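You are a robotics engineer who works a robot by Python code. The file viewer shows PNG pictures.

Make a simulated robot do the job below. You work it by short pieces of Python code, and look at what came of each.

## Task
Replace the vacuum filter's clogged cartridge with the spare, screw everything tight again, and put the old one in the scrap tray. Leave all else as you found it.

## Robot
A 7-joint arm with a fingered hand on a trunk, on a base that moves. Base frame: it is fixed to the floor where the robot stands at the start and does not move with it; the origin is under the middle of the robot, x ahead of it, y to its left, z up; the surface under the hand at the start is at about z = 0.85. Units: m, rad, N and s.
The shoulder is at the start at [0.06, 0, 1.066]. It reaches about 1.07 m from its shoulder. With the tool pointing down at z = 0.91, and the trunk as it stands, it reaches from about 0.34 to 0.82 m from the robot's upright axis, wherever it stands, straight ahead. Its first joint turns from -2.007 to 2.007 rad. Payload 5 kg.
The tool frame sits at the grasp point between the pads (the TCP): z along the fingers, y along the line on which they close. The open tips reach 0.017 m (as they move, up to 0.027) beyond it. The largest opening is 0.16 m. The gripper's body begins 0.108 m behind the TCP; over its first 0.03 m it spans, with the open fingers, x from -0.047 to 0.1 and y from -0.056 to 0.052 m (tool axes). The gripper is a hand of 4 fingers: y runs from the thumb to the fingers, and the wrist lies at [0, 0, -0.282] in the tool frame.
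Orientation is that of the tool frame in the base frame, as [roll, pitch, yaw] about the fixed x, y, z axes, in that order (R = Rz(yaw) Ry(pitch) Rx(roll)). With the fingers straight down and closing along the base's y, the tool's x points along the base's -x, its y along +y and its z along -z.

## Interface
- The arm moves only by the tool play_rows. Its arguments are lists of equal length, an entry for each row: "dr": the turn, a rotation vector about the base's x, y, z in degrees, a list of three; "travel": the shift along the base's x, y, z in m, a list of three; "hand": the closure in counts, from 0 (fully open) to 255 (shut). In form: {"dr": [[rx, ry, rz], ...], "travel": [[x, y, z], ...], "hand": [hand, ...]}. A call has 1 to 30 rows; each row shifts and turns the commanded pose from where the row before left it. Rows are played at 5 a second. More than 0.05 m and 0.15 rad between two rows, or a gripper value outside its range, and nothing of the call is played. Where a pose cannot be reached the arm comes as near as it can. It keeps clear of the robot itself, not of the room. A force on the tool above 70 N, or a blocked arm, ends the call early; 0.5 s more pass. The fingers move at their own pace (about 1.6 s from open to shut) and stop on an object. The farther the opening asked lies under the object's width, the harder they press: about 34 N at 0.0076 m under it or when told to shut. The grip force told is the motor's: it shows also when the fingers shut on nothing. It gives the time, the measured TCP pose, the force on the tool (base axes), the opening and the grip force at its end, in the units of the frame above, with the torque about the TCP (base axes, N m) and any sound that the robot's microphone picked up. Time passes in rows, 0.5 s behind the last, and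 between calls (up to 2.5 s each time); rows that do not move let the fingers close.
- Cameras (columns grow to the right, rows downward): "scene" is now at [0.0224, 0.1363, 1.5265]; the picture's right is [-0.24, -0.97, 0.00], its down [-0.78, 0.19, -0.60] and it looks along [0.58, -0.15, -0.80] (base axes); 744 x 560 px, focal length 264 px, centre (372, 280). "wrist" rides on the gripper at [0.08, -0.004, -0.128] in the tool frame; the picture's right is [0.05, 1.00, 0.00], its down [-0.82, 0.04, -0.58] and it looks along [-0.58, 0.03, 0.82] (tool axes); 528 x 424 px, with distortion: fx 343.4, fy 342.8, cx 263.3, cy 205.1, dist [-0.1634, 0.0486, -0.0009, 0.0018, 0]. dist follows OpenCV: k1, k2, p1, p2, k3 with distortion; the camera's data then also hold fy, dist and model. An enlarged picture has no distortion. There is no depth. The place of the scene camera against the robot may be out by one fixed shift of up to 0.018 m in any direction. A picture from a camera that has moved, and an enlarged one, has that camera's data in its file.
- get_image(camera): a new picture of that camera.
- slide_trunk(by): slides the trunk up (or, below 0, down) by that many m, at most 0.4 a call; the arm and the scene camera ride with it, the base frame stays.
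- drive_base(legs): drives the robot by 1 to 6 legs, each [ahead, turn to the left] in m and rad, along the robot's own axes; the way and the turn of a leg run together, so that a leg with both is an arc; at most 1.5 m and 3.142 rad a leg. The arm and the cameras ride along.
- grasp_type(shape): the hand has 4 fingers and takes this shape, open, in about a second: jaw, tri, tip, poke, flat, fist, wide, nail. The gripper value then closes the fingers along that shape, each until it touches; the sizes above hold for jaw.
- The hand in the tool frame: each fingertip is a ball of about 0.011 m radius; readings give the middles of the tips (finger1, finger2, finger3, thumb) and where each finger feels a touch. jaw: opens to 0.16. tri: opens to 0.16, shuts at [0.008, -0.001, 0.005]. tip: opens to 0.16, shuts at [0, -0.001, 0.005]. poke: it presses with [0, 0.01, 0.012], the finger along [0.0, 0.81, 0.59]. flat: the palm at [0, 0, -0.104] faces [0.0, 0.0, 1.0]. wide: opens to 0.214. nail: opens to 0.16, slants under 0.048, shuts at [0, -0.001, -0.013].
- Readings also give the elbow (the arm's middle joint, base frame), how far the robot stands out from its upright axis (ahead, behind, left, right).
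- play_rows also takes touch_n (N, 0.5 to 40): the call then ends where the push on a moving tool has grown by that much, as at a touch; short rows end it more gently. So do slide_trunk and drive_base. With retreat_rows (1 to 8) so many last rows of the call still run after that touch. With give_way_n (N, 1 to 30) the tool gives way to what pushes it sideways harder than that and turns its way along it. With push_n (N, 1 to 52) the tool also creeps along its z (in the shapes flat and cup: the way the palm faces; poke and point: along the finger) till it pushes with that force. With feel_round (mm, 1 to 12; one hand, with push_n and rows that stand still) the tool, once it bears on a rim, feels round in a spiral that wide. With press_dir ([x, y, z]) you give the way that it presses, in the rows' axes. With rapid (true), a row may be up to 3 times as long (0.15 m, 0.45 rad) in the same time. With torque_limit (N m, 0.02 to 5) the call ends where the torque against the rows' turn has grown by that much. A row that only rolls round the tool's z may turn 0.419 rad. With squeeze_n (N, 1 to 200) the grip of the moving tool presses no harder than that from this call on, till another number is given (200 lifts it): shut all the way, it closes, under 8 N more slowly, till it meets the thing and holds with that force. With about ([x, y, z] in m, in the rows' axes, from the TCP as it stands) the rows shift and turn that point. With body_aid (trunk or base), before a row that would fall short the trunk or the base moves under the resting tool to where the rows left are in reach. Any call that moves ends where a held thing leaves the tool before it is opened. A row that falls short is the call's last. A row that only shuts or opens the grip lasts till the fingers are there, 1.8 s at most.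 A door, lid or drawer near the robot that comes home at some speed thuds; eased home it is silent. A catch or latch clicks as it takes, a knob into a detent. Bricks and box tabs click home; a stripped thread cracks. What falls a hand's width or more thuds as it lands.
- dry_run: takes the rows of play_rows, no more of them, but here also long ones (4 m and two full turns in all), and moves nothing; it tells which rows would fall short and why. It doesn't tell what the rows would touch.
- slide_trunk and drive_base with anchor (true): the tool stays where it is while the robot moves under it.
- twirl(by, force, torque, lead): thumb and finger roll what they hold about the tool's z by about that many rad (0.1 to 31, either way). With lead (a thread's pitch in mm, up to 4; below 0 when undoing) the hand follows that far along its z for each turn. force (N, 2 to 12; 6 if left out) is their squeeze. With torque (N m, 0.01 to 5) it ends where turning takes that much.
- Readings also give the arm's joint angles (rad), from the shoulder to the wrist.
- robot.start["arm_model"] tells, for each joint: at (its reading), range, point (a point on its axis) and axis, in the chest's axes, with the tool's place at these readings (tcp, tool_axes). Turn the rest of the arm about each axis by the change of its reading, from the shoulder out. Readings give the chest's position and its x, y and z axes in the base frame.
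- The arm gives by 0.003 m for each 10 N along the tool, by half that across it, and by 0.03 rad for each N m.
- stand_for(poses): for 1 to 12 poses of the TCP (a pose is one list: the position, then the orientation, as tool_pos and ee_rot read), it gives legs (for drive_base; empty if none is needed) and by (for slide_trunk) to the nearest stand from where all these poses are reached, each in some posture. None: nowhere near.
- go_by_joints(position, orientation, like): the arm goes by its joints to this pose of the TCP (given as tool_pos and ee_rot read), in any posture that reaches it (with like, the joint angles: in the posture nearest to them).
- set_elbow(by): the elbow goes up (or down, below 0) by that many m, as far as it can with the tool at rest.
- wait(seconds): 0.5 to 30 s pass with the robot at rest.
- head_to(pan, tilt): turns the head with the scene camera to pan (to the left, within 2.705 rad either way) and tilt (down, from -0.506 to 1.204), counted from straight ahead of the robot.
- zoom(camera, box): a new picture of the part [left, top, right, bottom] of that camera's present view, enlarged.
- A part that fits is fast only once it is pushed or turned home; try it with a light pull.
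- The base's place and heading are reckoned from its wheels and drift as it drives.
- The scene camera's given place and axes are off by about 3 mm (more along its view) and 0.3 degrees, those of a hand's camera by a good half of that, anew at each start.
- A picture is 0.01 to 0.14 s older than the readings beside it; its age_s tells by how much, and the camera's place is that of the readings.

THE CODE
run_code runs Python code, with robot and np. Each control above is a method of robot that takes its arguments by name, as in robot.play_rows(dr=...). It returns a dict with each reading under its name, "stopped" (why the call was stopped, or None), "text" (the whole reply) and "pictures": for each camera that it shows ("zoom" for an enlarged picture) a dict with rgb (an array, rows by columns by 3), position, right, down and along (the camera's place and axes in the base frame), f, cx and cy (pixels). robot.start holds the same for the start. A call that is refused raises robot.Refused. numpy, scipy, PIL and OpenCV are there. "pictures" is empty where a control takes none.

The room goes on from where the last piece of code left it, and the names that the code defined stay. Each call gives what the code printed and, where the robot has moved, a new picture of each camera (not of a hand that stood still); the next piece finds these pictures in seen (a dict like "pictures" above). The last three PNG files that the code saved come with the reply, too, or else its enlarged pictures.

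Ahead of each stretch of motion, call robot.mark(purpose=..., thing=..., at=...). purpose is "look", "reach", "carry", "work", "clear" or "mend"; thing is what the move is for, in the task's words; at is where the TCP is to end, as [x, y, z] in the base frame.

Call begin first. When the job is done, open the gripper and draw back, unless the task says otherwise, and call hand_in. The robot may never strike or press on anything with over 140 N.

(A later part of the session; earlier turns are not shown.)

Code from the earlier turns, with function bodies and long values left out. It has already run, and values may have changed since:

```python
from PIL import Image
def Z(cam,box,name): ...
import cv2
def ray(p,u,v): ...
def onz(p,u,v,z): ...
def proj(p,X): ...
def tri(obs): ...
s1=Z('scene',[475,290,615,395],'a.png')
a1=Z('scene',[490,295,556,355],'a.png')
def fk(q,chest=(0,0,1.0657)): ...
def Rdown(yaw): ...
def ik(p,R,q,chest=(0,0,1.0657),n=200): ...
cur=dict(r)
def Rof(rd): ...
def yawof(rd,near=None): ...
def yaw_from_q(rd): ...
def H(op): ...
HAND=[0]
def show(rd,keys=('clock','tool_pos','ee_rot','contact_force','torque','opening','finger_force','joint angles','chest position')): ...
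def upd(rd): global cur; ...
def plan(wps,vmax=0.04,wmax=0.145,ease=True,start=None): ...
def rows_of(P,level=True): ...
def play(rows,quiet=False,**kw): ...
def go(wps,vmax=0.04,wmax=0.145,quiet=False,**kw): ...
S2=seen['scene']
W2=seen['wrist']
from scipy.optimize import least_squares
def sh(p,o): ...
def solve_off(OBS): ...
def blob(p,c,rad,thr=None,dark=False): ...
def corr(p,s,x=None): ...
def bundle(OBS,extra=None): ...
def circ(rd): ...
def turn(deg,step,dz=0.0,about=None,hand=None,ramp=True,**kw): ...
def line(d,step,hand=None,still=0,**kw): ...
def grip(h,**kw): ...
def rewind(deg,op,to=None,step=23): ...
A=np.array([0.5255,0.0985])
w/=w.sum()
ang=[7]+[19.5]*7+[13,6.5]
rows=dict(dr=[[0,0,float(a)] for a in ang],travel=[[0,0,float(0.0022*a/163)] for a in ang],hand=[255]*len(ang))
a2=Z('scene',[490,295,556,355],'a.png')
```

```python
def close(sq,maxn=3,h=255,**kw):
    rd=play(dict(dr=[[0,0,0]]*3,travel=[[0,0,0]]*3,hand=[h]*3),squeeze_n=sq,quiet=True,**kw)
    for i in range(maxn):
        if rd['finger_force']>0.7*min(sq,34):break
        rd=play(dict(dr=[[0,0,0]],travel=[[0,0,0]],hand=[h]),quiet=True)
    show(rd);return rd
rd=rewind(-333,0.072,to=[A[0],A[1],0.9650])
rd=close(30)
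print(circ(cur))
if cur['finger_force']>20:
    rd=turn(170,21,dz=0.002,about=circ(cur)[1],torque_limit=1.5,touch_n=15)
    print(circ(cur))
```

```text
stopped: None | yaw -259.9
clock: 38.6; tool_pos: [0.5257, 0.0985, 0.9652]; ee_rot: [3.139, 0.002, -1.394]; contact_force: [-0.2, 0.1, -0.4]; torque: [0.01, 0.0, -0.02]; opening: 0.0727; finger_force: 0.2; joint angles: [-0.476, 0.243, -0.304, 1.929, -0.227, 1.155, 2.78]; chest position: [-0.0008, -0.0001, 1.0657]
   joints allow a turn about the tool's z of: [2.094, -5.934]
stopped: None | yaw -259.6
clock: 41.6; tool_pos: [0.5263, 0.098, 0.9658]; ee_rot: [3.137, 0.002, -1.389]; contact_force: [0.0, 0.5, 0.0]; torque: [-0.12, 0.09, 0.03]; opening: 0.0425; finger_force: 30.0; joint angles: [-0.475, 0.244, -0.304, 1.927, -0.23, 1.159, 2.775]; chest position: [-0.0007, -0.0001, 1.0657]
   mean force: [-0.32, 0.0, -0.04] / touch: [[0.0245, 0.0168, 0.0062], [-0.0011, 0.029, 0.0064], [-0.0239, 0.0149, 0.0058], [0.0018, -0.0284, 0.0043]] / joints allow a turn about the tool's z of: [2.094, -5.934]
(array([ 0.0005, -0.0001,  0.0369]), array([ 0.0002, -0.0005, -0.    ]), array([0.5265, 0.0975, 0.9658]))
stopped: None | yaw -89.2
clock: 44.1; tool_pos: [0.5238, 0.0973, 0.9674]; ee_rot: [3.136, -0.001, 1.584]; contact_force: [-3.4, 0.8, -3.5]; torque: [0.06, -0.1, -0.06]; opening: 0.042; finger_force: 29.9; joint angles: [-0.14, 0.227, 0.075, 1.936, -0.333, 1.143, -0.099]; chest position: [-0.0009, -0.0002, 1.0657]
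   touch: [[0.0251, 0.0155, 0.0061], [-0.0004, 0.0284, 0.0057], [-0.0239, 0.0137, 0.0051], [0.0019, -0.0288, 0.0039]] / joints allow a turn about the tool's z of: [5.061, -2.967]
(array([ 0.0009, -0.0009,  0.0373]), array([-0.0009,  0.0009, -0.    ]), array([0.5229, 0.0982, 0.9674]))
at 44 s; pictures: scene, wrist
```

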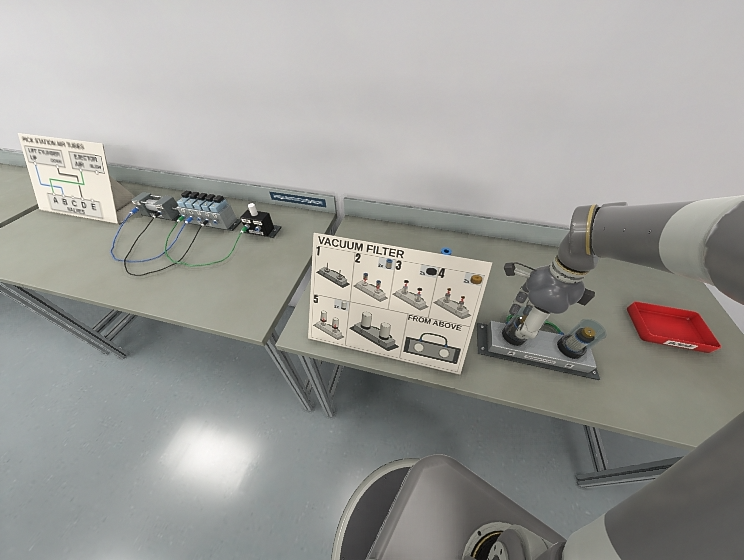

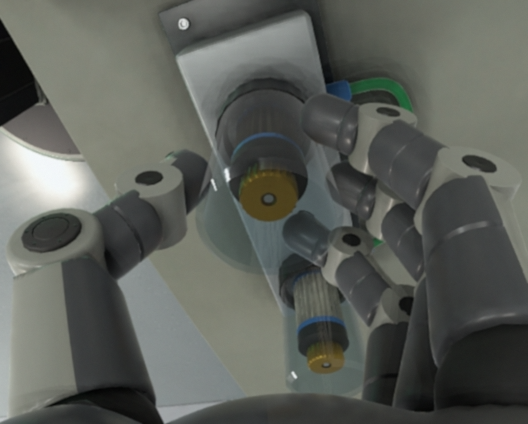

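```python
rd=turn(160,21,dz=0.0015,about=[0.0003,0.0005,0],torque_limit=1.5,touch_n=15)
print(circ(cur))
print(robot.wait(seconds=0.5)['text'][:200]) if False else None
```

```text
stopped: None | yaw 70.6
clock: 46.3; tool_pos: [0.526, 0.0982, 0.9674]; ee_rot: [3.136, -0.003, -1.91]; contact_force: [-3.7, -2.0, -4.7]; torque: [0.0, 0.18, -0.03]; opening: 0.0417; finger_force: 29.6; joint angles: [0.169, 0.255, 0.431, 1.922, -0.447, 1.171, -2.803]; chest position: [-0.0007, -0.0002, 1.0657]
   touch: [[0.0252, 0.0177, 0.0069], [-0.0014, 0.0289, 0.0052], [-0.0246, 0.014, 0.0063], [0.0026, -0.0286, 0.0048]] / joints allow a turn about the tool's z of: [6.283, -0.175]
(array([-0.0001, -0.0005,  0.0372]), array([ 0.0005, -0.0001, -0.    ]), array([0.5265, 0.0981, 0.9674]))
at 46 s; pictures: scene, wrist
```

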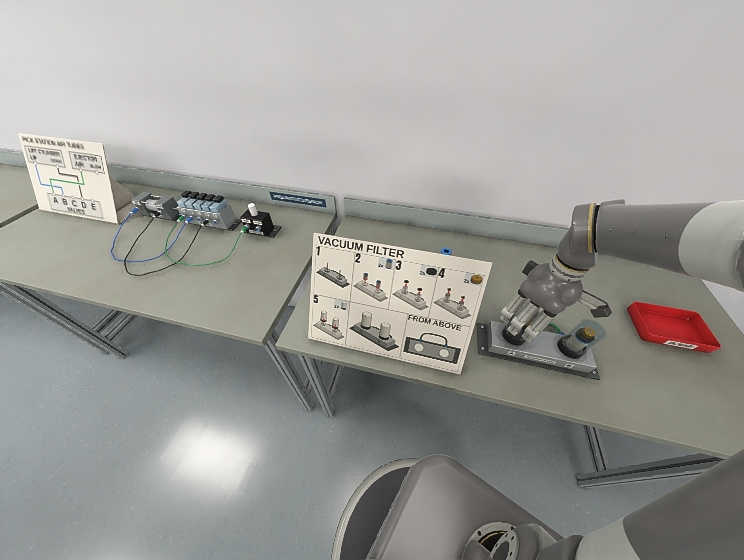

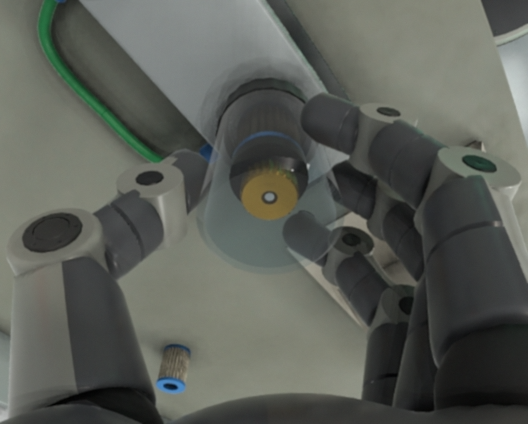

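```python
a3=Z('scene',[490,295,556,355],'a.png')
im=np.hstack([p['rgb'][330:520,150:430] for p in (a1,a2,a3)])
Image.fromarray(im).resize((im.shape[1]*2,im.shape[0]*2),Image.LANCZOS).point(lambda v:min(255,int(v*1.8))).save('b.png')
```

```text
at 46 s; pictures: a.png, b.png
```

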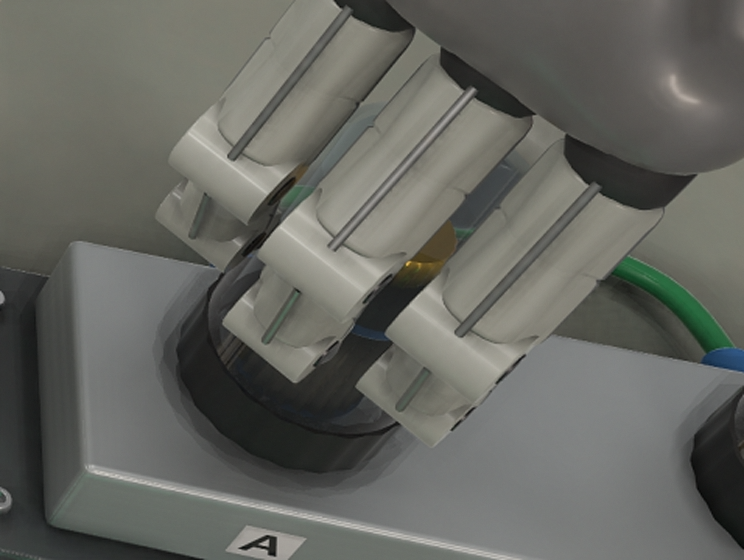

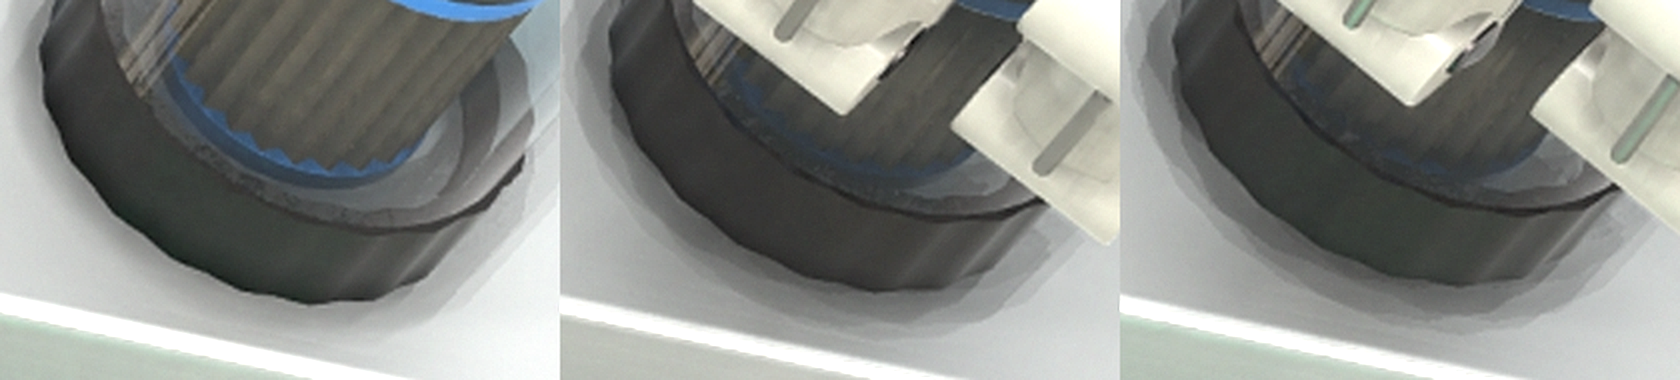

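```python
rd=rewind(-330,0.070,to=[A[0],A[1],0.9650])
rd=close(30)
print(circ(cur))
if cur['finger_force']>20:
    rd=turn(330,22,dz=0.0035,about=circ(cur)[1],torque_limit=1.5,touch_n=15)
    print(circ(cur))
```

```text
stopped: None | yaw -259.9
clock: 51.3; tool_pos: [0.5266, 0.1, 0.9674]; ee_rot: [-3.14, 0.004, -1.395]; contact_force: [0.4, -0.7, 0.6]; torque: [-0.01, 0.03, -0.01]; opening: 0.0711; finger_force: 0.1; joint angles: [-0.48, 0.243, -0.311, 1.925, -0.22, 1.157, 2.773]; chest position: [-0.0008, -0.0, 1.0657]
   joints allow a turn about the tool's z of: [2.094, -5.934]
stopped: None | yaw -259.3
clock: 53.9; tool_pos: [0.5267, 0.1, 0.9671]; ee_rot: [3.141, 0.003, -1.384]; contact_force: [0.5, 0.0, 0.1]; torque: [-0.09, 0.04, 0.05]; opening: 0.0418; finger_force: 29.5; joint angles: [-0.48, 0.244, -0.309, 1.923, -0.222, 1.157, 2.768]; chest position: [-0.0009, -0.0001, 1.0658]
   mean force: [-0.08, -0.21, 0.24] / touch: [[0.0246, 0.0191, 0.0063], [-0.0007, 0.0308, 0.0064], [-0.0232, 0.0149, 0.0061], [0.0022, -0.0255, 0.0038]] / joints allow a turn about the tool's z of: [2.094, -5.934]
(array([0.0019, 0.0021, 0.0368]), array([-0.0017, -0.0023, -0.    ]), array([0.525 , 0.0977, 0.9671]))
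stopped: None | yaw 70.7
clock: 57.7; tool_pos: [0.5285, 0.0969, 0.9684]; ee_rot: [3.136, -0.002, -1.907]; contact_force: [-0.1, 0.4, 0.0]; torque: [0.09, 0.06, -0.03]; opening: 0.0414; finger_force: 29.9; joint angles: [0.164, 0.255, 0.421, 1.916, -0.442, 1.173, -2.815]; chest position: [-0.0008, -0.0001, 1.0657]
   touch: [[0.0248, 0.0192, 0.006], [-0.0008, 0.03, 0.0067], [-0.0245, 0.015, 0.0059], [0.002, -0.0268, 0.0039]] / joints allow a turn about the tool's z of: [6.283, -0.175]
(array([0.0019, 0.0021, 0.0368]), array([-0.0026, -0.0011,  0.    ]), array([0.5259, 0.0958, 0.9684]))
at 58 s; pictures: scene, wrist
```

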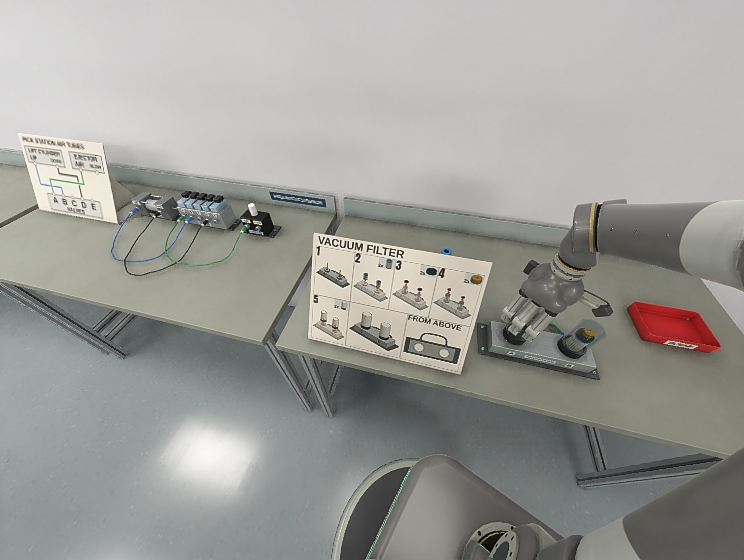

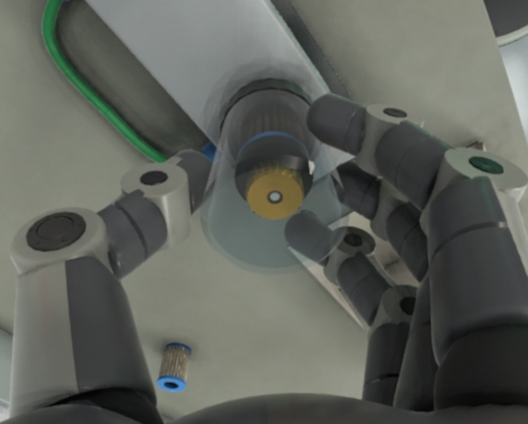

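```python
rd=line([0,0.001,0.012],0.003,touch_n=6)
a4=Z('scene',[490,295,556,355],'a.png')
```

```text
stopped: None | yaw 70.6
clock: 59.1; tool_pos: [0.5291, 0.0997, 0.9808]; ee_rot: [3.138, -0.002, -1.91]; contact_force: [0.9, -0.4, -1.2]; torque: [0.05, -0.03, -0.02]; opening: 0.0414; finger_force: 29.9; joint angles: [0.164, 0.243, 0.422, 1.897, -0.447, 1.208, -2.826]; chest position: [-0.0009, -0.0001, 1.0657]
   touch: [[0.0256, 0.0183, 0.0053], [-0.0013, 0.0304, 0.006], [-0.0235, 0.0149, 0.0065], [0.0013, -0.026, 0.0044]] / joints allow a turn about the tool's z of: [5.934, -0.175]
at 59 s; pictures: scene, wrist, a.png
```

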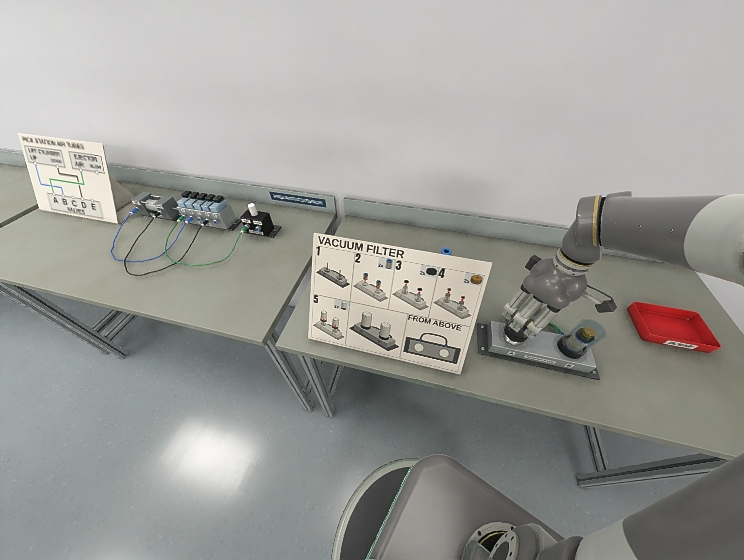

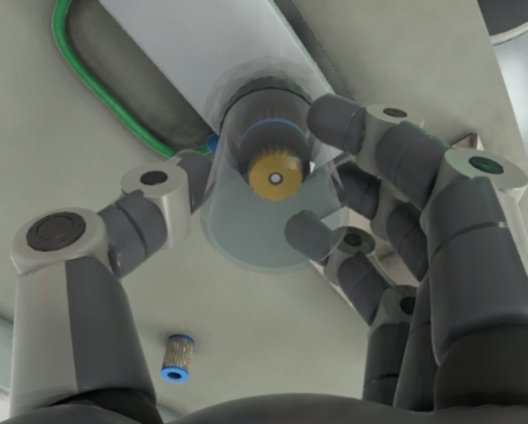

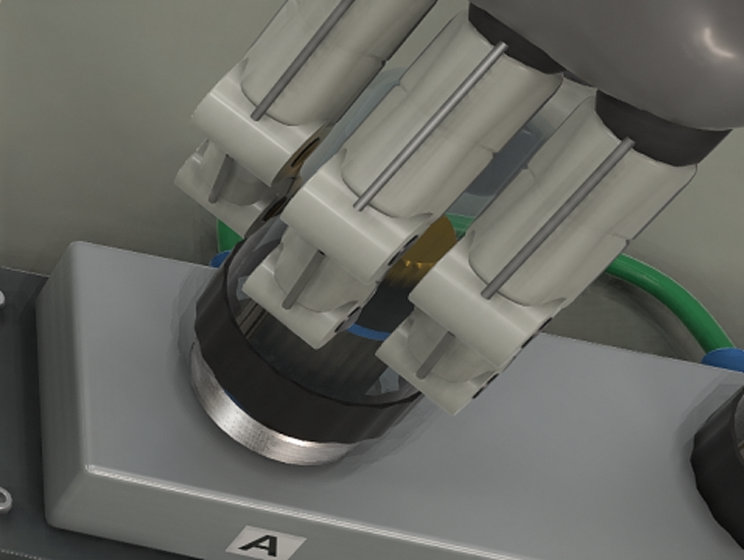

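```python
S2c=corr(S2,1)
print('front edge',onz(S2c,279,345,0.852),onz(S2c,700,450,0.852))
print('plate FR',onz(corr(s1,1),663,478,0.853),'hose',[onz(corr(W2,0),u,v,0.855) for u,v in ((338,54),(351,100),(347,143))])
BOWL=np.array([0.615,-0.195])
robot.mark(purpose='carry',thing='bowl of filter A',at=[0.615,-0.195,0.927])
x,y=0.5285,0.099
wps=[(x,y,1.02,70.6,255),(x,y,1.075,70.6,255),(0.545,0.05,1.10,64,255),(0.60,-0.12,1.095,42,255),(BOWL[0],BOWL[1],1.03,32,255),(BOWL[0],BOWL[1],0.942,32,255)]
P=plan(wps,vmax=0.03);print(P[:,:4]);print(robot.dry_run(**rows_of(P))['text'])
rd=go(wps,vmax=0.03)
if not rd['stopped']: rd=line([0,0,-0.03],0.003,touch_n=3)
```

```text
front edge [0.1659 0.6205 0.852 ] [ 0.5069 -0.3183  0.852 ]
plate FR [ 0.5578 -0.1245  0.853 ] hose [array([0.6156, 0.1188, 0.855 ]), array([0.6477, 0.0629, 0.855 ]), array([0.6592, 0.0002, 0.855 ])]
[[ 0.5291  0.0997  0.9808  1.2316]
 [ 0.5288  0.0993  0.9951  1.2319]
 [ 0.5285  0.099   1.0236  1.2322]
 [ 0.5285  0.099   1.0521  1.2322]
 [ 0.5291  0.0971  1.0802  1.2277]
 [ 0.5369  0.0742  1.0947  1.1737]
 [ 0.5457  0.0478  1.1     1.1119]
 [ 0.5549  0.0208  1.0999  1.0502]
 [ 0.5643 -0.0061  1.0995  0.9893]
 [ 0.5736 -0.0331  1.0989  0.9289]
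 [ 0.5827 -0.0601  1.0981  0.8684]
 [ 0.5912 -0.0873  1.0969  0.8073]
 [ 0.5987 -0.1148  1.0954  0.745 ]
 [ 0.6047 -0.1416  1.0886  0.683 ]
 [ 0.6095 -0.1654  1.0737  0.6277]
 [ 0.6132 -0.1853  1.0537  0.5813]
 [ 0.615  -0.195   1.0276  0.5585]
 [ 0.615  -0.195   0.9991  0.5585]
 [ 0.615  -0.195   0.9705  0.5585]
 [ 0.615  -0.195   0.9506  0.5585]
 [ 0.615  -0.195   0.942   0.5585]]
every row is in reach
fingertips at the last pose, as now bent (base frame): [[0.575, -0.191, 0.936], [0.593, -0.163, 0.936], [0.628, -0.162, 0.936], [0.632, -0.226, 0.938]]
stopped: None | yaw 31.9
clock: 63.5; tool_pos: [0.6147, -0.1965, 0.9421]; ee_rot: [-3.142, 0.003, -2.584]; contact_force: [-0.3, 0.1, -0.4]; torque: [-0.02, -0.02, -0.01]; opening: 0.0414; finger_force: 29.7; joint angles: [0.461, 0.524, 0.162, 1.564, -0.435, 1.246, -2.751]; chest position: [-0.0008, -0.0002, 1.0657]
   touch: [[0.0249, 0.0193, 0.0057], [-0.0017, 0.0309, 0.0065], [-0.0237, 0.0157, 0.0066], [0.002, -0.0261, 0.0042]] / joints allow a turn about the tool's z of: [6.283, -0.349]
stopped: stopped in row 10: the force on the tool changed by as much as was asked; the commanded pose now lies on the row's line, as far along as the tool got | yaw 31.9
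clock: 66.0; tool_pos: [0.6151, -0.1965, 0.919]; ee_rot: [-3.142, 0.003, -2.584]; contact_force: [0.8, 0.4, 0.4]; torque: [0.01, 0.02, -0.01]; opening: 0.0418; finger_force: 29.6; joint angles: [0.461, 0.548, 0.164, 1.59, -0.422, 1.187, -2.724]; chest position: [-0.0008, -0.0002, 1.0657]
   touch: [[0.0249, 0.0184, 0.0057], [-0.0015, 0.0305, 0.0056], [-0.0239, 0.0149, 0.0056], [0.0016, -0.0267, 0.0038]] / joints allow a turn about the tool's z of: [6.283, -0.349] / stopped in row 10: the force on the tool changed by as much as was asked; the commanded pose now lies on the row's line, as far along as the tool got
at 66 s; pictures: scene, wrist
```

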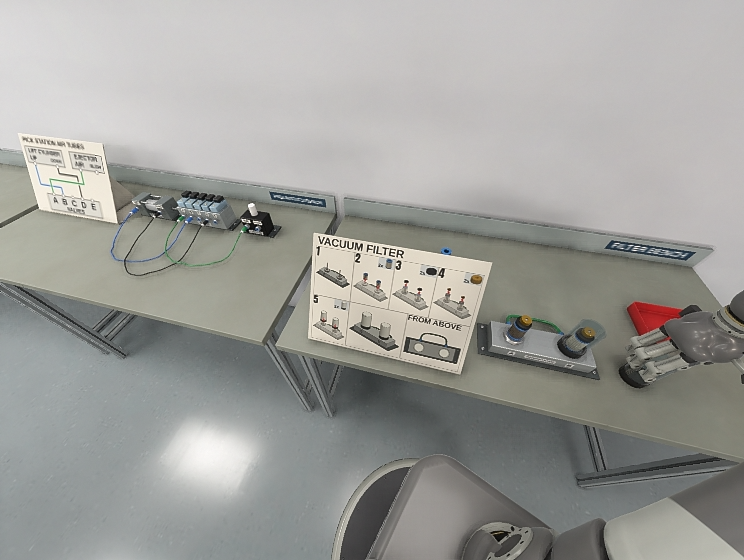

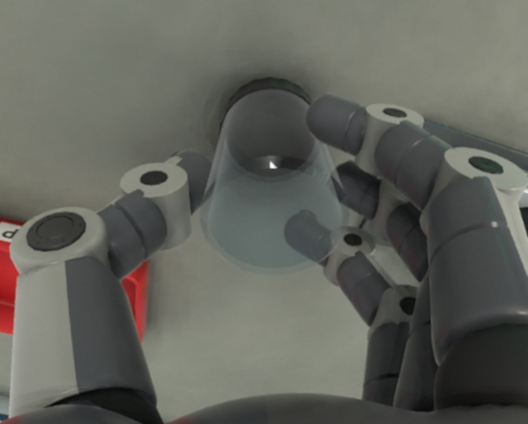

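```python
BOWLREL=dict(cur);print(circ(cur))
a5=Z('scene',[497,305,541,349],'a.png')
wb=Z('wrist',[170,60,370,220],'b.png')
sb=Z('scene',[600,330,690,400],'c.png')
print(a5['f'])
```

```text
(array([0.0012, 0.0019, 0.0363]), array([-0.002,  0.001, -0.   ]), array([ 0.6131, -0.1955,  0.919 ]))
3359.1
at 66 s; pictures: a.png, b.png, c.png
```

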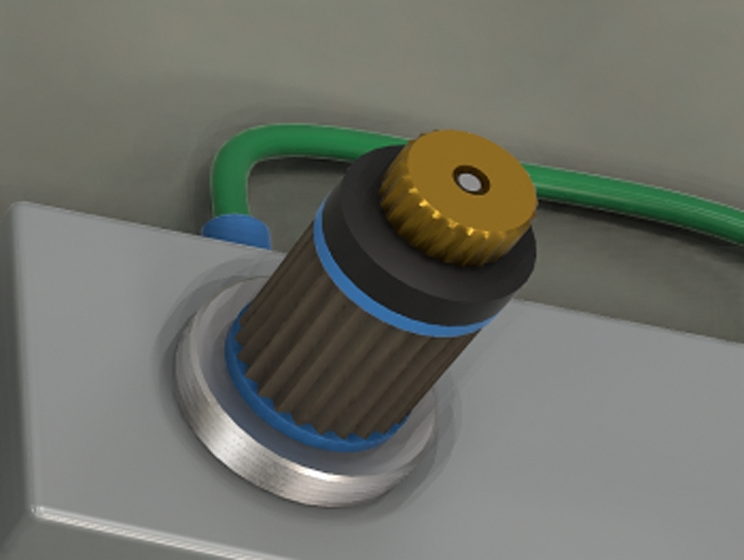

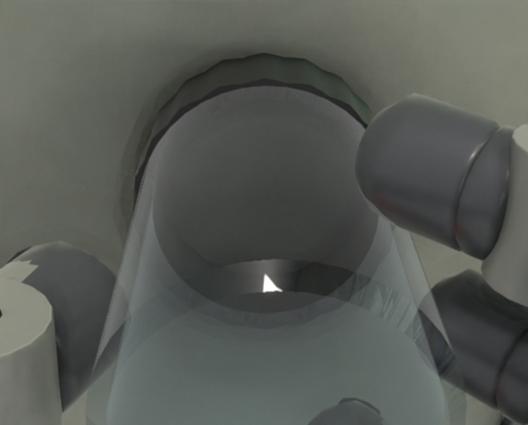

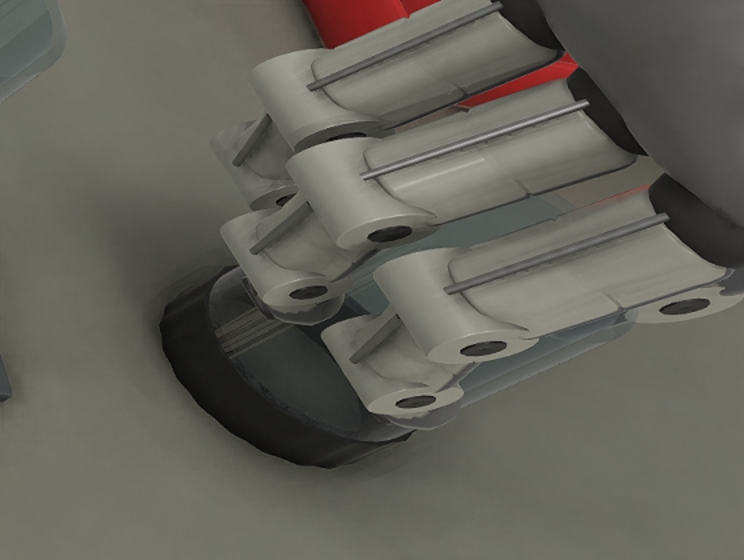

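```python
def ringfit(p,pts,axis,z0=0.95):
    def res(z):
        return [np.linalg.norm(onz(p,u,v,z[0])[:2]-axis)-z[1] for u,v in pts]
    s=least_squares(res,[z0,0.017],x_scale=0.001);return s.x,np.abs(s.fun).max()
a5c=corr(a5,1)
Aax=onz(a5c,469.5,182,0.978)[:2];print(Aax, onz(a5c,471.5,180,0.979))
R_={'nut top':[(407,160),(450,130),(500,145),(537,200),(497,237),(440,215)],
'nut bot':[(380,195),(395,230),(430,255),(480,266)],
'disc top':[(338,200),(355,165),(350,240),(400,285),(460,302),(510,292),(535,255)],
'disc bot':[(323,215),(335,262),(390,310),(450,327),(495,317)],
'cap bot':[(315,230),(330,275),(385,320),(445,337),(480,330)],
'cart bot':[(225,355),(240,395),(290,436),(345,451),(390,437)],
'boss top':[(190,345),(205,400),(260,452),(330,477),(400,463),(435,420)],
'boss bot':[(175,380),(200,440),(260,490),(330,507),(390,490)]}
for k,v in R_.items(): print(k,ringfit(a5c,v,Aax))
```

```text
[0.526  0.0989] [0.5258 0.0989 0.979 ]
nut top (array([0.9784, 0.0118]), np.float64(0.000657083114213159))
nut bot (array([0.8889, 0.0636]), np.float64(0.004004958581342616))
disc top (array([0.9627, 0.0176]), np.float64(0.0004508313603947371))
disc bot (array([0.9551, 0.0179]), np.float64(0.00038315891855938977))
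cap bot (array([0.9518, 0.0181]), np.float64(0.0003441726891296945))
cart bot (array([0.9056, 0.0177]), np.float64(0.00017699491771492465))
boss top (array([0.9037, 0.0236]), np.float64(0.0011396137034911727))
boss bot (array([0.8933, 0.0238]), np.float64(0.0005355710111900856))
at 66 s; pictures: none, as the robot has not moved
```

```python
BOWLC=circ(cur)[2].copy()
robot.mark(purpose='clear',thing='bowl of filter A',at=[0.615,-0.1965,1.0])
rd=grip(H(0.075),quiet=True)
robot.mark(purpose='reach',thing='nut of filter A',at=[0.526,0.0987,0.975])
wps=[(0.615,-0.1965,0.985,30,H(0.085)),(0.605,-0.15,1.06,-10,H(0.11)),(0.56,0.0,1.085,-100,0)]
rd=go(wps)
rd=upd(robot.grasp_type(shape='tip'));HAND[0]=0
print(rd['text'])
Z('scene',[500,190,700,380],'a.png')
```

```text
stopped: None | yaw -100.5
clock: 71.7; tool_pos: [0.5638, 0.0015, 1.0849]; ee_rot: [-3.139, 0.003, 1.387]; contact_force: [-0.2, 0.4, -0.3]; torque: [0.01, 0.0, -0.02]; opening: 0.1598; finger_force: 0.0; joint angles: [-0.047, 0.197, -0.049, 1.649, -0.447, 1.545, -0.276]; chest position: [-0.0006, -0.0002, 1.0657]
   joints allow a turn about the tool's z of: [3.316, -2.793]
clock: 72.6
tool_pos: [0.5637, 0.0014, 1.0851]
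ee_rot: [-3.137, 0.002, 1.391]
contact_force: [0.7, 0.5, 0.7]
torque: [0.03, -0.02, -0.01]
opening: 0.1599
finger_force: 0.1
shape: tip
fingertips: [[0.0302, 0.1219, -0.012], [-0.0002, 0.0915, 0.0064], [-0.0299, 0.1227, -0.0131], [-0.0005, -0.0937, 0.0042]]
joint angles: [-0.045, 0.197, -0.049, 1.649, -0.445, 1.545, -0.278]
elbow: [0.1749, 0.0021, 1.4385]
trunk travel left (down, up): [-0.675, 0.315]
robot x, y, heading: [-0.0018, -0.0024, 0.002]
stands out: [0.705, 0.302, 0.345, 0.345]
chest position: [-0.0008, -0.0001, 1.0657]
chest axes: [[1.0, 0.0, -0.0001], [0.0, 1.0, -0.0001], [0.0001, 0.0001, 1.0]]
head pan, tilt: [0.602, 0.848]
at 73 s; pictures: scene, wrist, a.png
```

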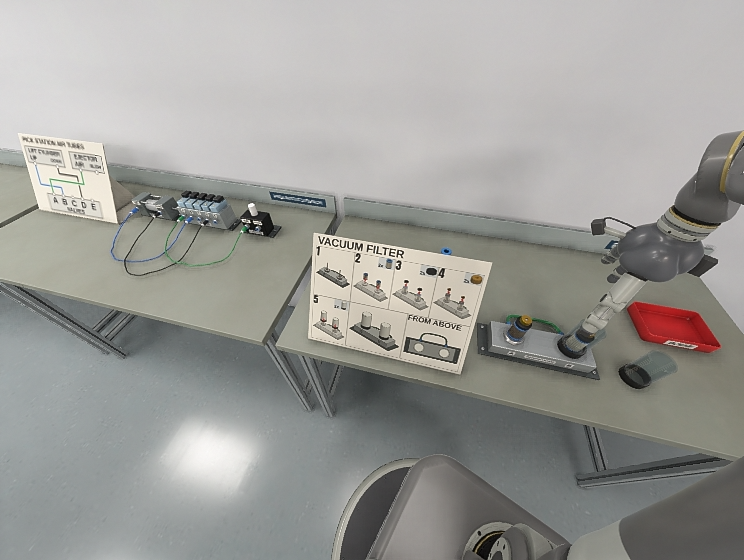

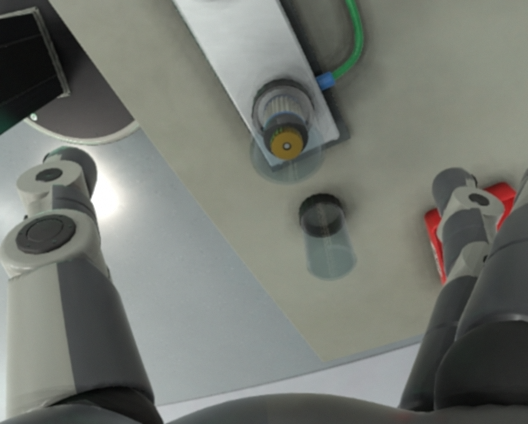

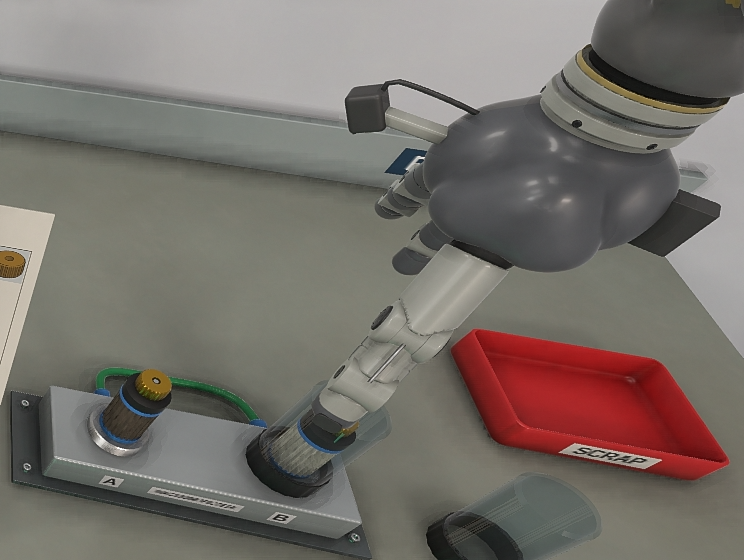

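```python
sb2=Z('scene',[605,335,695,403],'c.png')
wb2=Z('wrist',[270,180,390,290],'b.png')
A=np.array([0.5258,0.0987])
rd=go([(0.535,0.08,1.06,-108,H(0.08)),(A[0],A[1],1.005,-110,H(0.042))],vmax=0.03)
print(rd['fingertips'])
w4=Z('wrist',[180,100,360,245],'a.png')
s4=Z('scene',[490,285,560,350],'b.png')
```

```text
stopped: None | yaw -109.8
clock: 74.5; tool_pos: [0.5238, 0.098, 1.0066]; ee_rot: [-3.139, 0.002, 1.225]; contact_force: [0.2, -0.5, -0.4]; torque: [-0.04, -0.02, -0.03]; opening: 0.0646; finger_force: 0.1; joint angles: [-0.19, 0.183, 0.021, 1.88, -0.36, 1.276, 0.204]; chest position: [-0.0008, -0.0, 1.0657]
   joints allow a turn about the tool's z of: [2.793, -3.316]
[[0.0298, 0.1191, -0.0105], [-0.0009, 0.0359, 0.0072], [-0.03, 0.1241, -0.0143], [-0.0001, -0.0512, 0.005]]
at 75 s; pictures: scene, wrist, c.png, a.png, b.png
```

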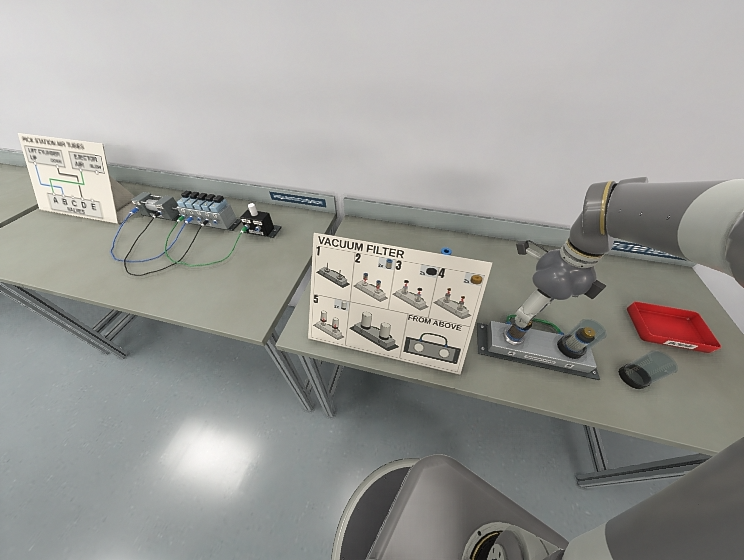

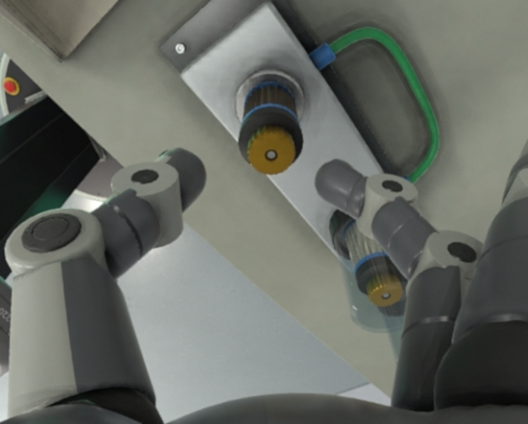

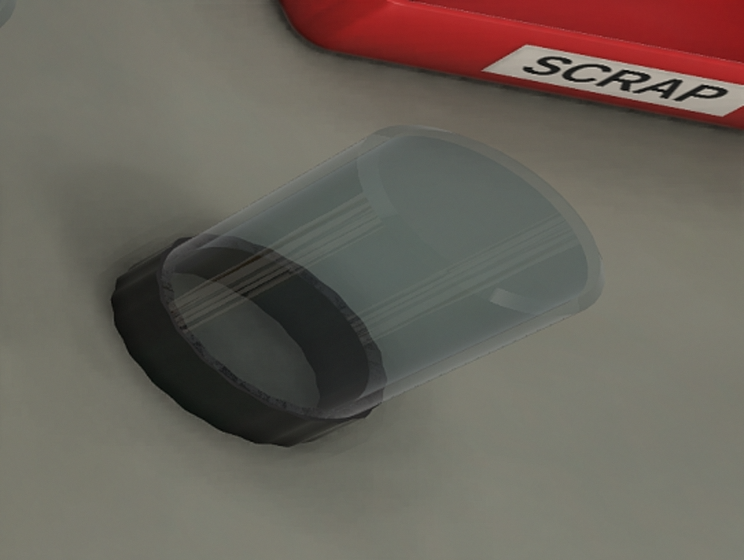

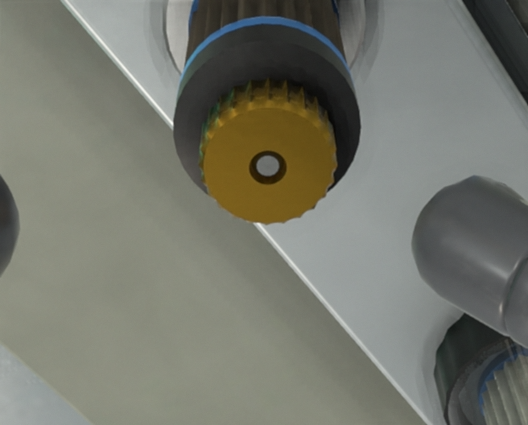

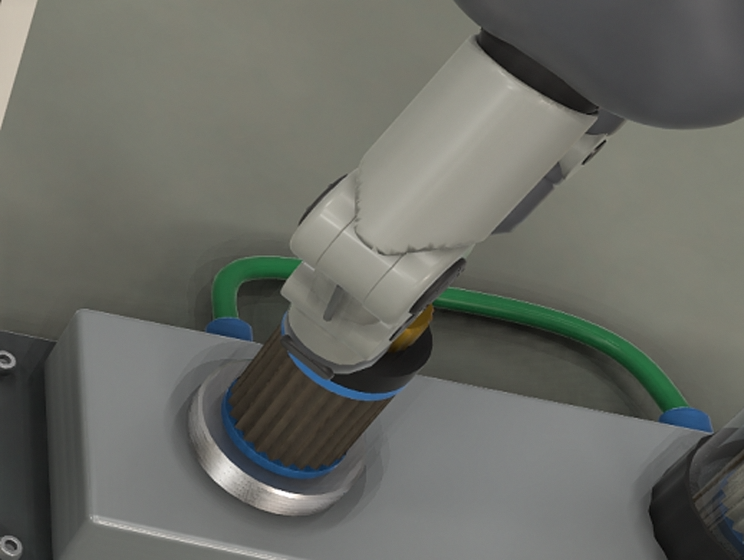

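```python
rr=robot.get_image(camera='wrist');print(rr['text'][:400])
w5=Z('wrist',[170,100,370,260],'a.png')
w5c=corr(w5,0)
Rt=Rof(rr);Pt=np.array(rr['tool_pos'])
tips=[Pt+Rt@np.array(t) for t in rr['fingertips']]
im=w5['rgb'].copy()
def draw_ball(im,p,C,r,col):
    d=C-p['position'];L=np.linalg.norm(d);d/=L;a=np.cross(d,[0,0,1.]);a/=np.linalg.norm(a);b=np.cross(d,a)
    t=np.linspace(0,2*np.pi,60);rr_=r*np.sqrt(1-r*r/L/L)
    X=C-d*r*r/L+rr_*(np.outer(np.cos(t),a)+np.outer(np.sin(t),b))
    for u,v in proj(p,X): cv2.circle(im,(int(round(u)),int(round(v))),1,col,-1)
def draw_ring(im,p,c,z,r,col,n=60):
    t=np.linspace(0,2*np.pi,n);X=np.c_[c[0]+r*np.cos(t),c[1]+r*np.sin(t),np.full(n,z)]
    for u,v in proj(p,X):
        if abs(u)<5000 and abs(v)<5000: cv2.circle(im,(int(round(u)),int(round(v))),1,col,-1)
for k in (1,3): draw_ball(im,w5c,tips[k],0.011,(255,0,0))
draw_ring(im,w5c,A,0.9785,0.012,(0,255,0));draw_ring(im,w5c,A,0.9635,0.0175,(0,255,255))
Image.fromarray(im).resize((1056,848)).save('a.png')
print(onz(corr(w4,0),267.5,167,0.9785),tri([(corr(w4,0),267.5,165.5),(a5c,469.5,182)]))
```

```text
taken
Traceback (most recent call last):
  File "code37", line 4, in <module>
    Rt=Rof(rr);Pt=np.array(rr['tool_pos'])
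  File "code10", line 3, in Rof
    def Rof(rd): return Ro.from_euler('xyz',rd['ee_rot']).as_matrix()
                                            ~~^^^^^^^^^^
KeyError: 'ee_rot'
at 75 s; pictures: a.png
```

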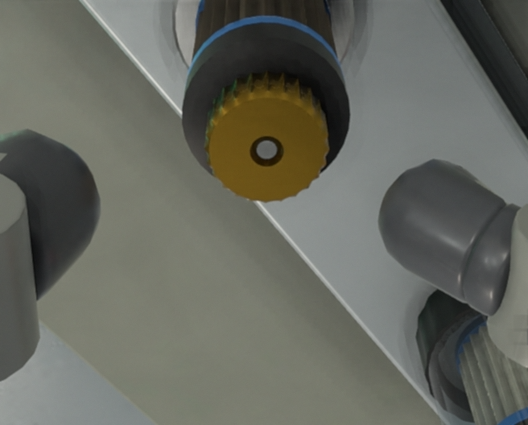

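```python
def draw_ball(im,p,C,r,col):
    d=C-p['position'];L=np.linalg.norm(d);d/=L;a=np.cross(d,[0,0,1.]);a/=np.linalg.norm(a);b=np.cross(d,a)
    t=np.linspace(0,2*np.pi,60);rr_=r*np.sqrt(1-r*r/L/L)
    X=C-d*r*r/L+rr_*(np.outer(np.cos(t),a)+np.outer(np.sin(t),b))
    for u,v in proj(p,X): cv2.circle(im,(int(round(u)),int(round(v))),1,col,-1)
def draw_ring(im,p,c,z,r,col,n=60):
    t=np.linspace(0,2*np.pi,n);X=np.c_[c[0]+r*np.cos(t),c[1]+r*np.sin(t),np.full(n,z)]
    for u,v in proj(p,X):
        if abs(u)<5000 and abs(v)<5000: cv2.circle(im,(int(round(u)),int(round(v))),1,col,-1)
def tipsw(rd): return [np.array(rd['tool_pos'])+Rof(rd)@np.array(t) for t in rd['fingertips']]
w5c=corr(w5,0);tips=tipsw(cur)
im=w5['rgb'].copy()
for k in (1,3): draw_ball(im,w5c,tips[k],0.011,(255,0,0))
draw_ring(im,w5c,A,0.9785,0.012,(0,255,0));draw_ring(im,w5c,A,0.9635,0.0175,(0,255,255))
Image.fromarray(im).resize((1056,848)).save('a.png')
print(onz(corr(w4,0),267.5,167,0.9785),tri([(corr(w4,0),267.5,165.5),(a5c,469.5,182)]))
```

```text
[0.5268 0.0993 0.9785] (array([0.5267, 0.0988, 0.9772]), [8.807512424857504e-05, 8.807512424867206e-05])
at 75 s; pictures: a.png
```

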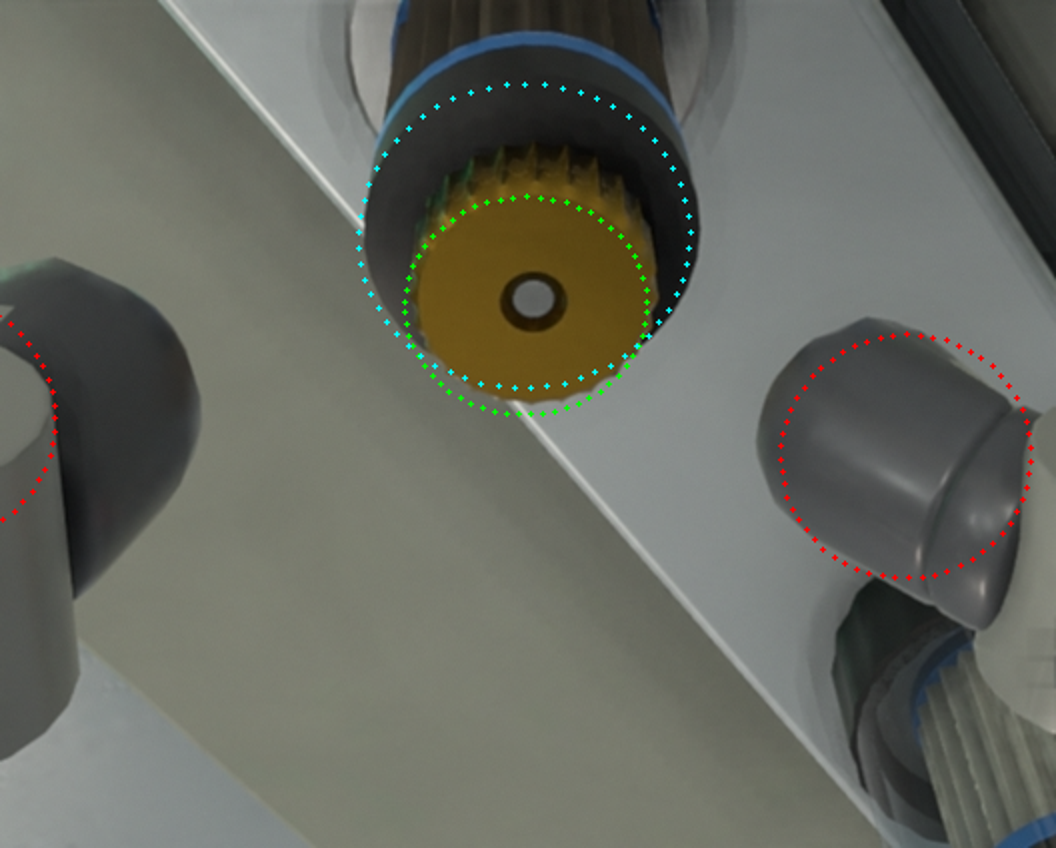

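```python
A=np.array([0.5262,0.0988])
rd=go([(A[0],A[1],0.9805,-110,H(0.040))],vmax=0.012)
print(rd['fingertips'])
rd=close(20)
print(rd['fingertips'],tipsw(rd))
w6=Z('wrist',[170,120,370,280],'a.png')
s6=Z('scene',[490,285,560,350],'b.png')
```

```text
stopped: None | yaw -109.9
clock: 76.0; tool_pos: [0.5258, 0.0991, 0.98]; ee_rot: [-3.139, 0.001, 1.224]; contact_force: [1.0, -0.3, -0.1]; torque: [0.03, -0.02, 0.0]; opening: 0.0397; finger_force: 0.0; joint angles: [-0.19, 0.218, 0.021, 1.902, -0.335, 1.203, 0.229]; chest position: [-0.0008, -0.0001, 1.0657]
   joints allow a turn about the tool's z of: [2.793, -3.316]
[[0.0305, 0.1191, -0.0104], [-0.0004, 0.0311, 0.0073], [-0.0298, 0.1223, -0.0123], [0.0003, -0.0331, 0.0041]]
stopped: None | yaw -109.8
clock: 78.5; tool_pos: [0.5256, 0.0991, 0.9798]; ee_rot: [-3.14, 0.002, 1.225]; contact_force: [-0.8, 0.8, 0.6]; torque: [0.01, 0.01, 0.03]; opening: 0.0199; finger_force: 20.0; joint angles: [-0.19, 0.218, 0.021, 1.906, -0.335, 1.199, 0.229]; chest position: [-0.0009, -0.0001, 1.0657]
   mean force: [-0.67, 0.1, 0.01] / touch: [-, [-0.0005, 0.0111, 0.0053], -, [0.0006, -0.0134, 0.0045]] / joints allow a turn about the tool's z of: [2.793, -3.316]
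[[0.03, 0.0985, 0.0043], [-0.0005, 0.0177, 0.0056], [-0.0293, 0.1025, 0.0014], [-0.0001, -0.0232, 0.0036]] [array([0.6284, 0.0939, 0.9753]), array([0.5421, 0.0926, 0.9742]), array([0.6121, 0.0368, 0.9783]), array([0.5037, 0.1069, 0.9762])]
at 79 s; pictures: scene, wrist, a.png, b.png
```

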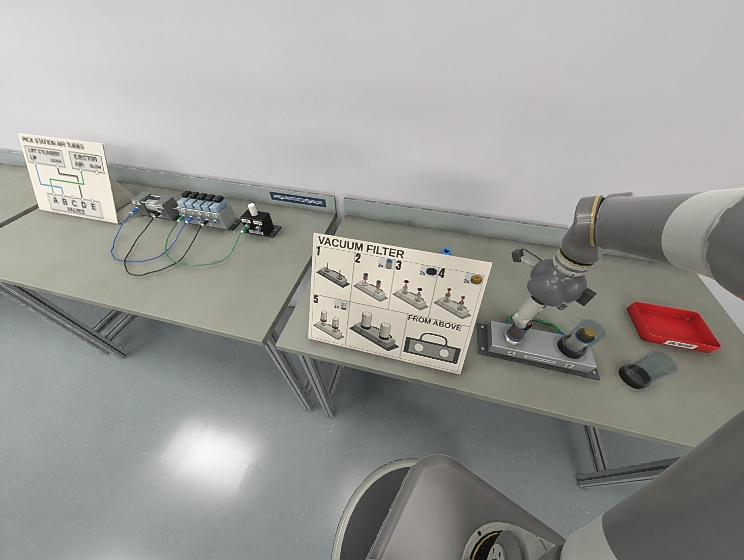

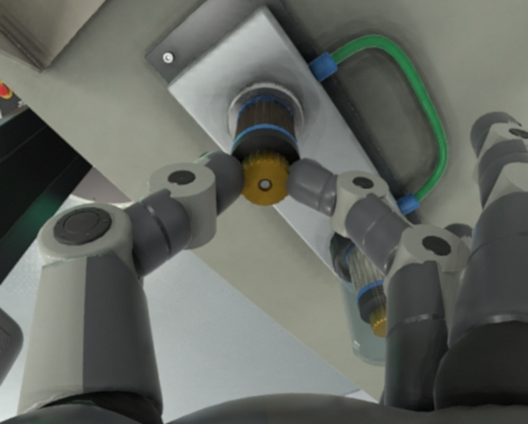

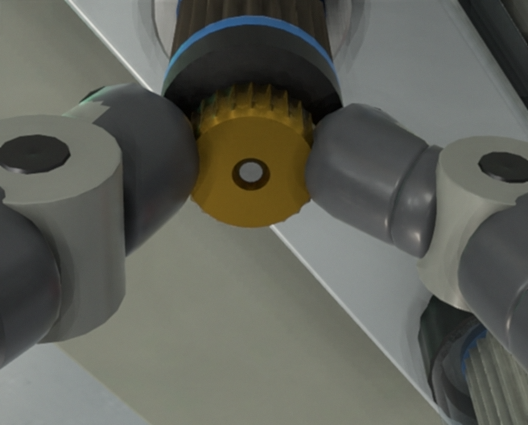

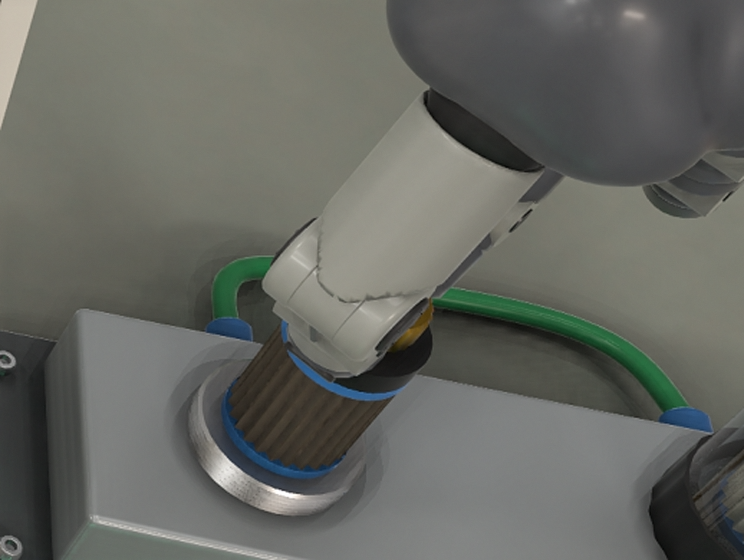

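```python
robot.mark(purpose='work',thing='nut of filter A',at=[0.526,0.099,0.982])
ab=Rof(cur)@np.array([0,-0.0012,0])
rd=turn(40,7,dz=0.0001,about=ab,torque_limit=0.9,squeeze_n=30)
print(rd['fingertips'])
w7=Z('wrist',[170,120,370,280],'a.png')
```

```text
stopped: None | yaw -70.3
clock: 80.4; tool_pos: [0.5246, 0.1037, 0.9804]; ee_rot: [-3.139, -0.002, 1.915]; contact_force: [-4.3, 10.0, 0.0]; torque: [0.06, -0.01, -0.22]; opening: 0.0189; finger_force: 29.8; joint angles: [-0.122, 0.216, 0.105, 1.908, -0.351, 1.201, -0.436]; chest position: [-0.0009, 0.0003, 1.0665]
   touch: [-, [-0.0027, 0.0105, 0.0051], -, [-0.0025, -0.0134, 0.0029]] / joints allow a turn about the tool's z of: [3.491, -2.618]
[[0.0303, 0.0958, 0.0045], [-0.0003, 0.0168, 0.0046], [-0.0293, 0.1025, 0.0014], [0.0001, -0.0224, 0.0037]]
at 80 s; pictures: scene, wrist, a.png
```

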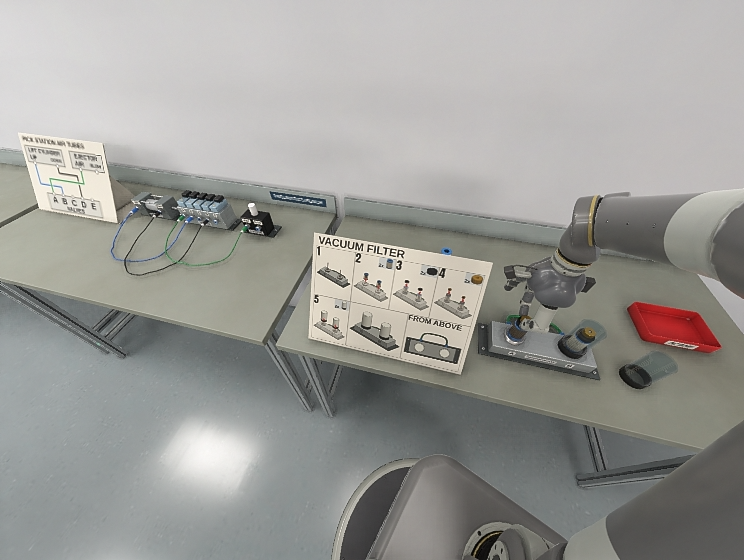

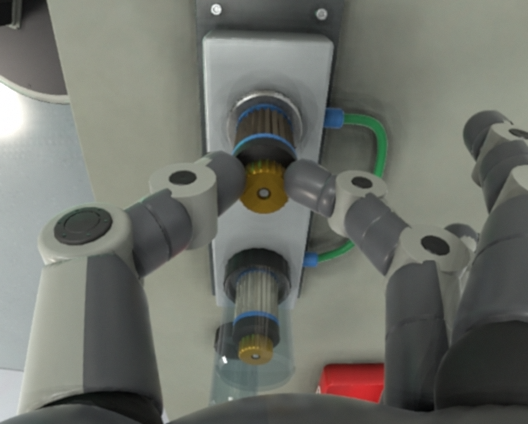

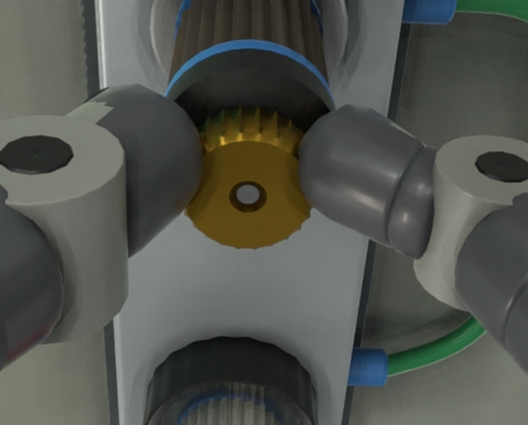

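```python
def topview(p,c,z,half=0.02,n=600):
    g=np.linspace(-half,half,n);X,Y=np.meshgrid(g,g)
    # picture up = +x, picture left = +y
    Pw=np.c_[(c[0]-Y).ravel(),(c[1]-X).ravel(),np.full(n*n,z)]
    uv=proj(p,Pw).astype(np.float32).reshape(n,n,2)
    return cv2.remap(p['rgb'],uv[...,0],uv[...,1],cv2.INTER_CUBIC)
w7b=Z('wrist',[220,150,310,222],'b.png')
s7=Z('scene',[497,305,541,349],'c.png')
ims=[]
for p,uv in ((w4,(267.5,167)),(w6,(251,174)),(w7,(248,196))):
    pc=corr(p,0);c=onz(pc,*uv,0.9785);print(c);ims.append(topview(pc,c,0.9785,n=500))
Image.fromarray(np.hstack(ims)).point(lambda v:min(255,int(v*1.4))).save('a.png')
```

```text
[0.5268 0.0993 0.9785]
[0.5263 0.0995 0.9785]
[0.5259 0.0999 0.9785]
at 80 s; pictures: b.png, c.png, a.png
```

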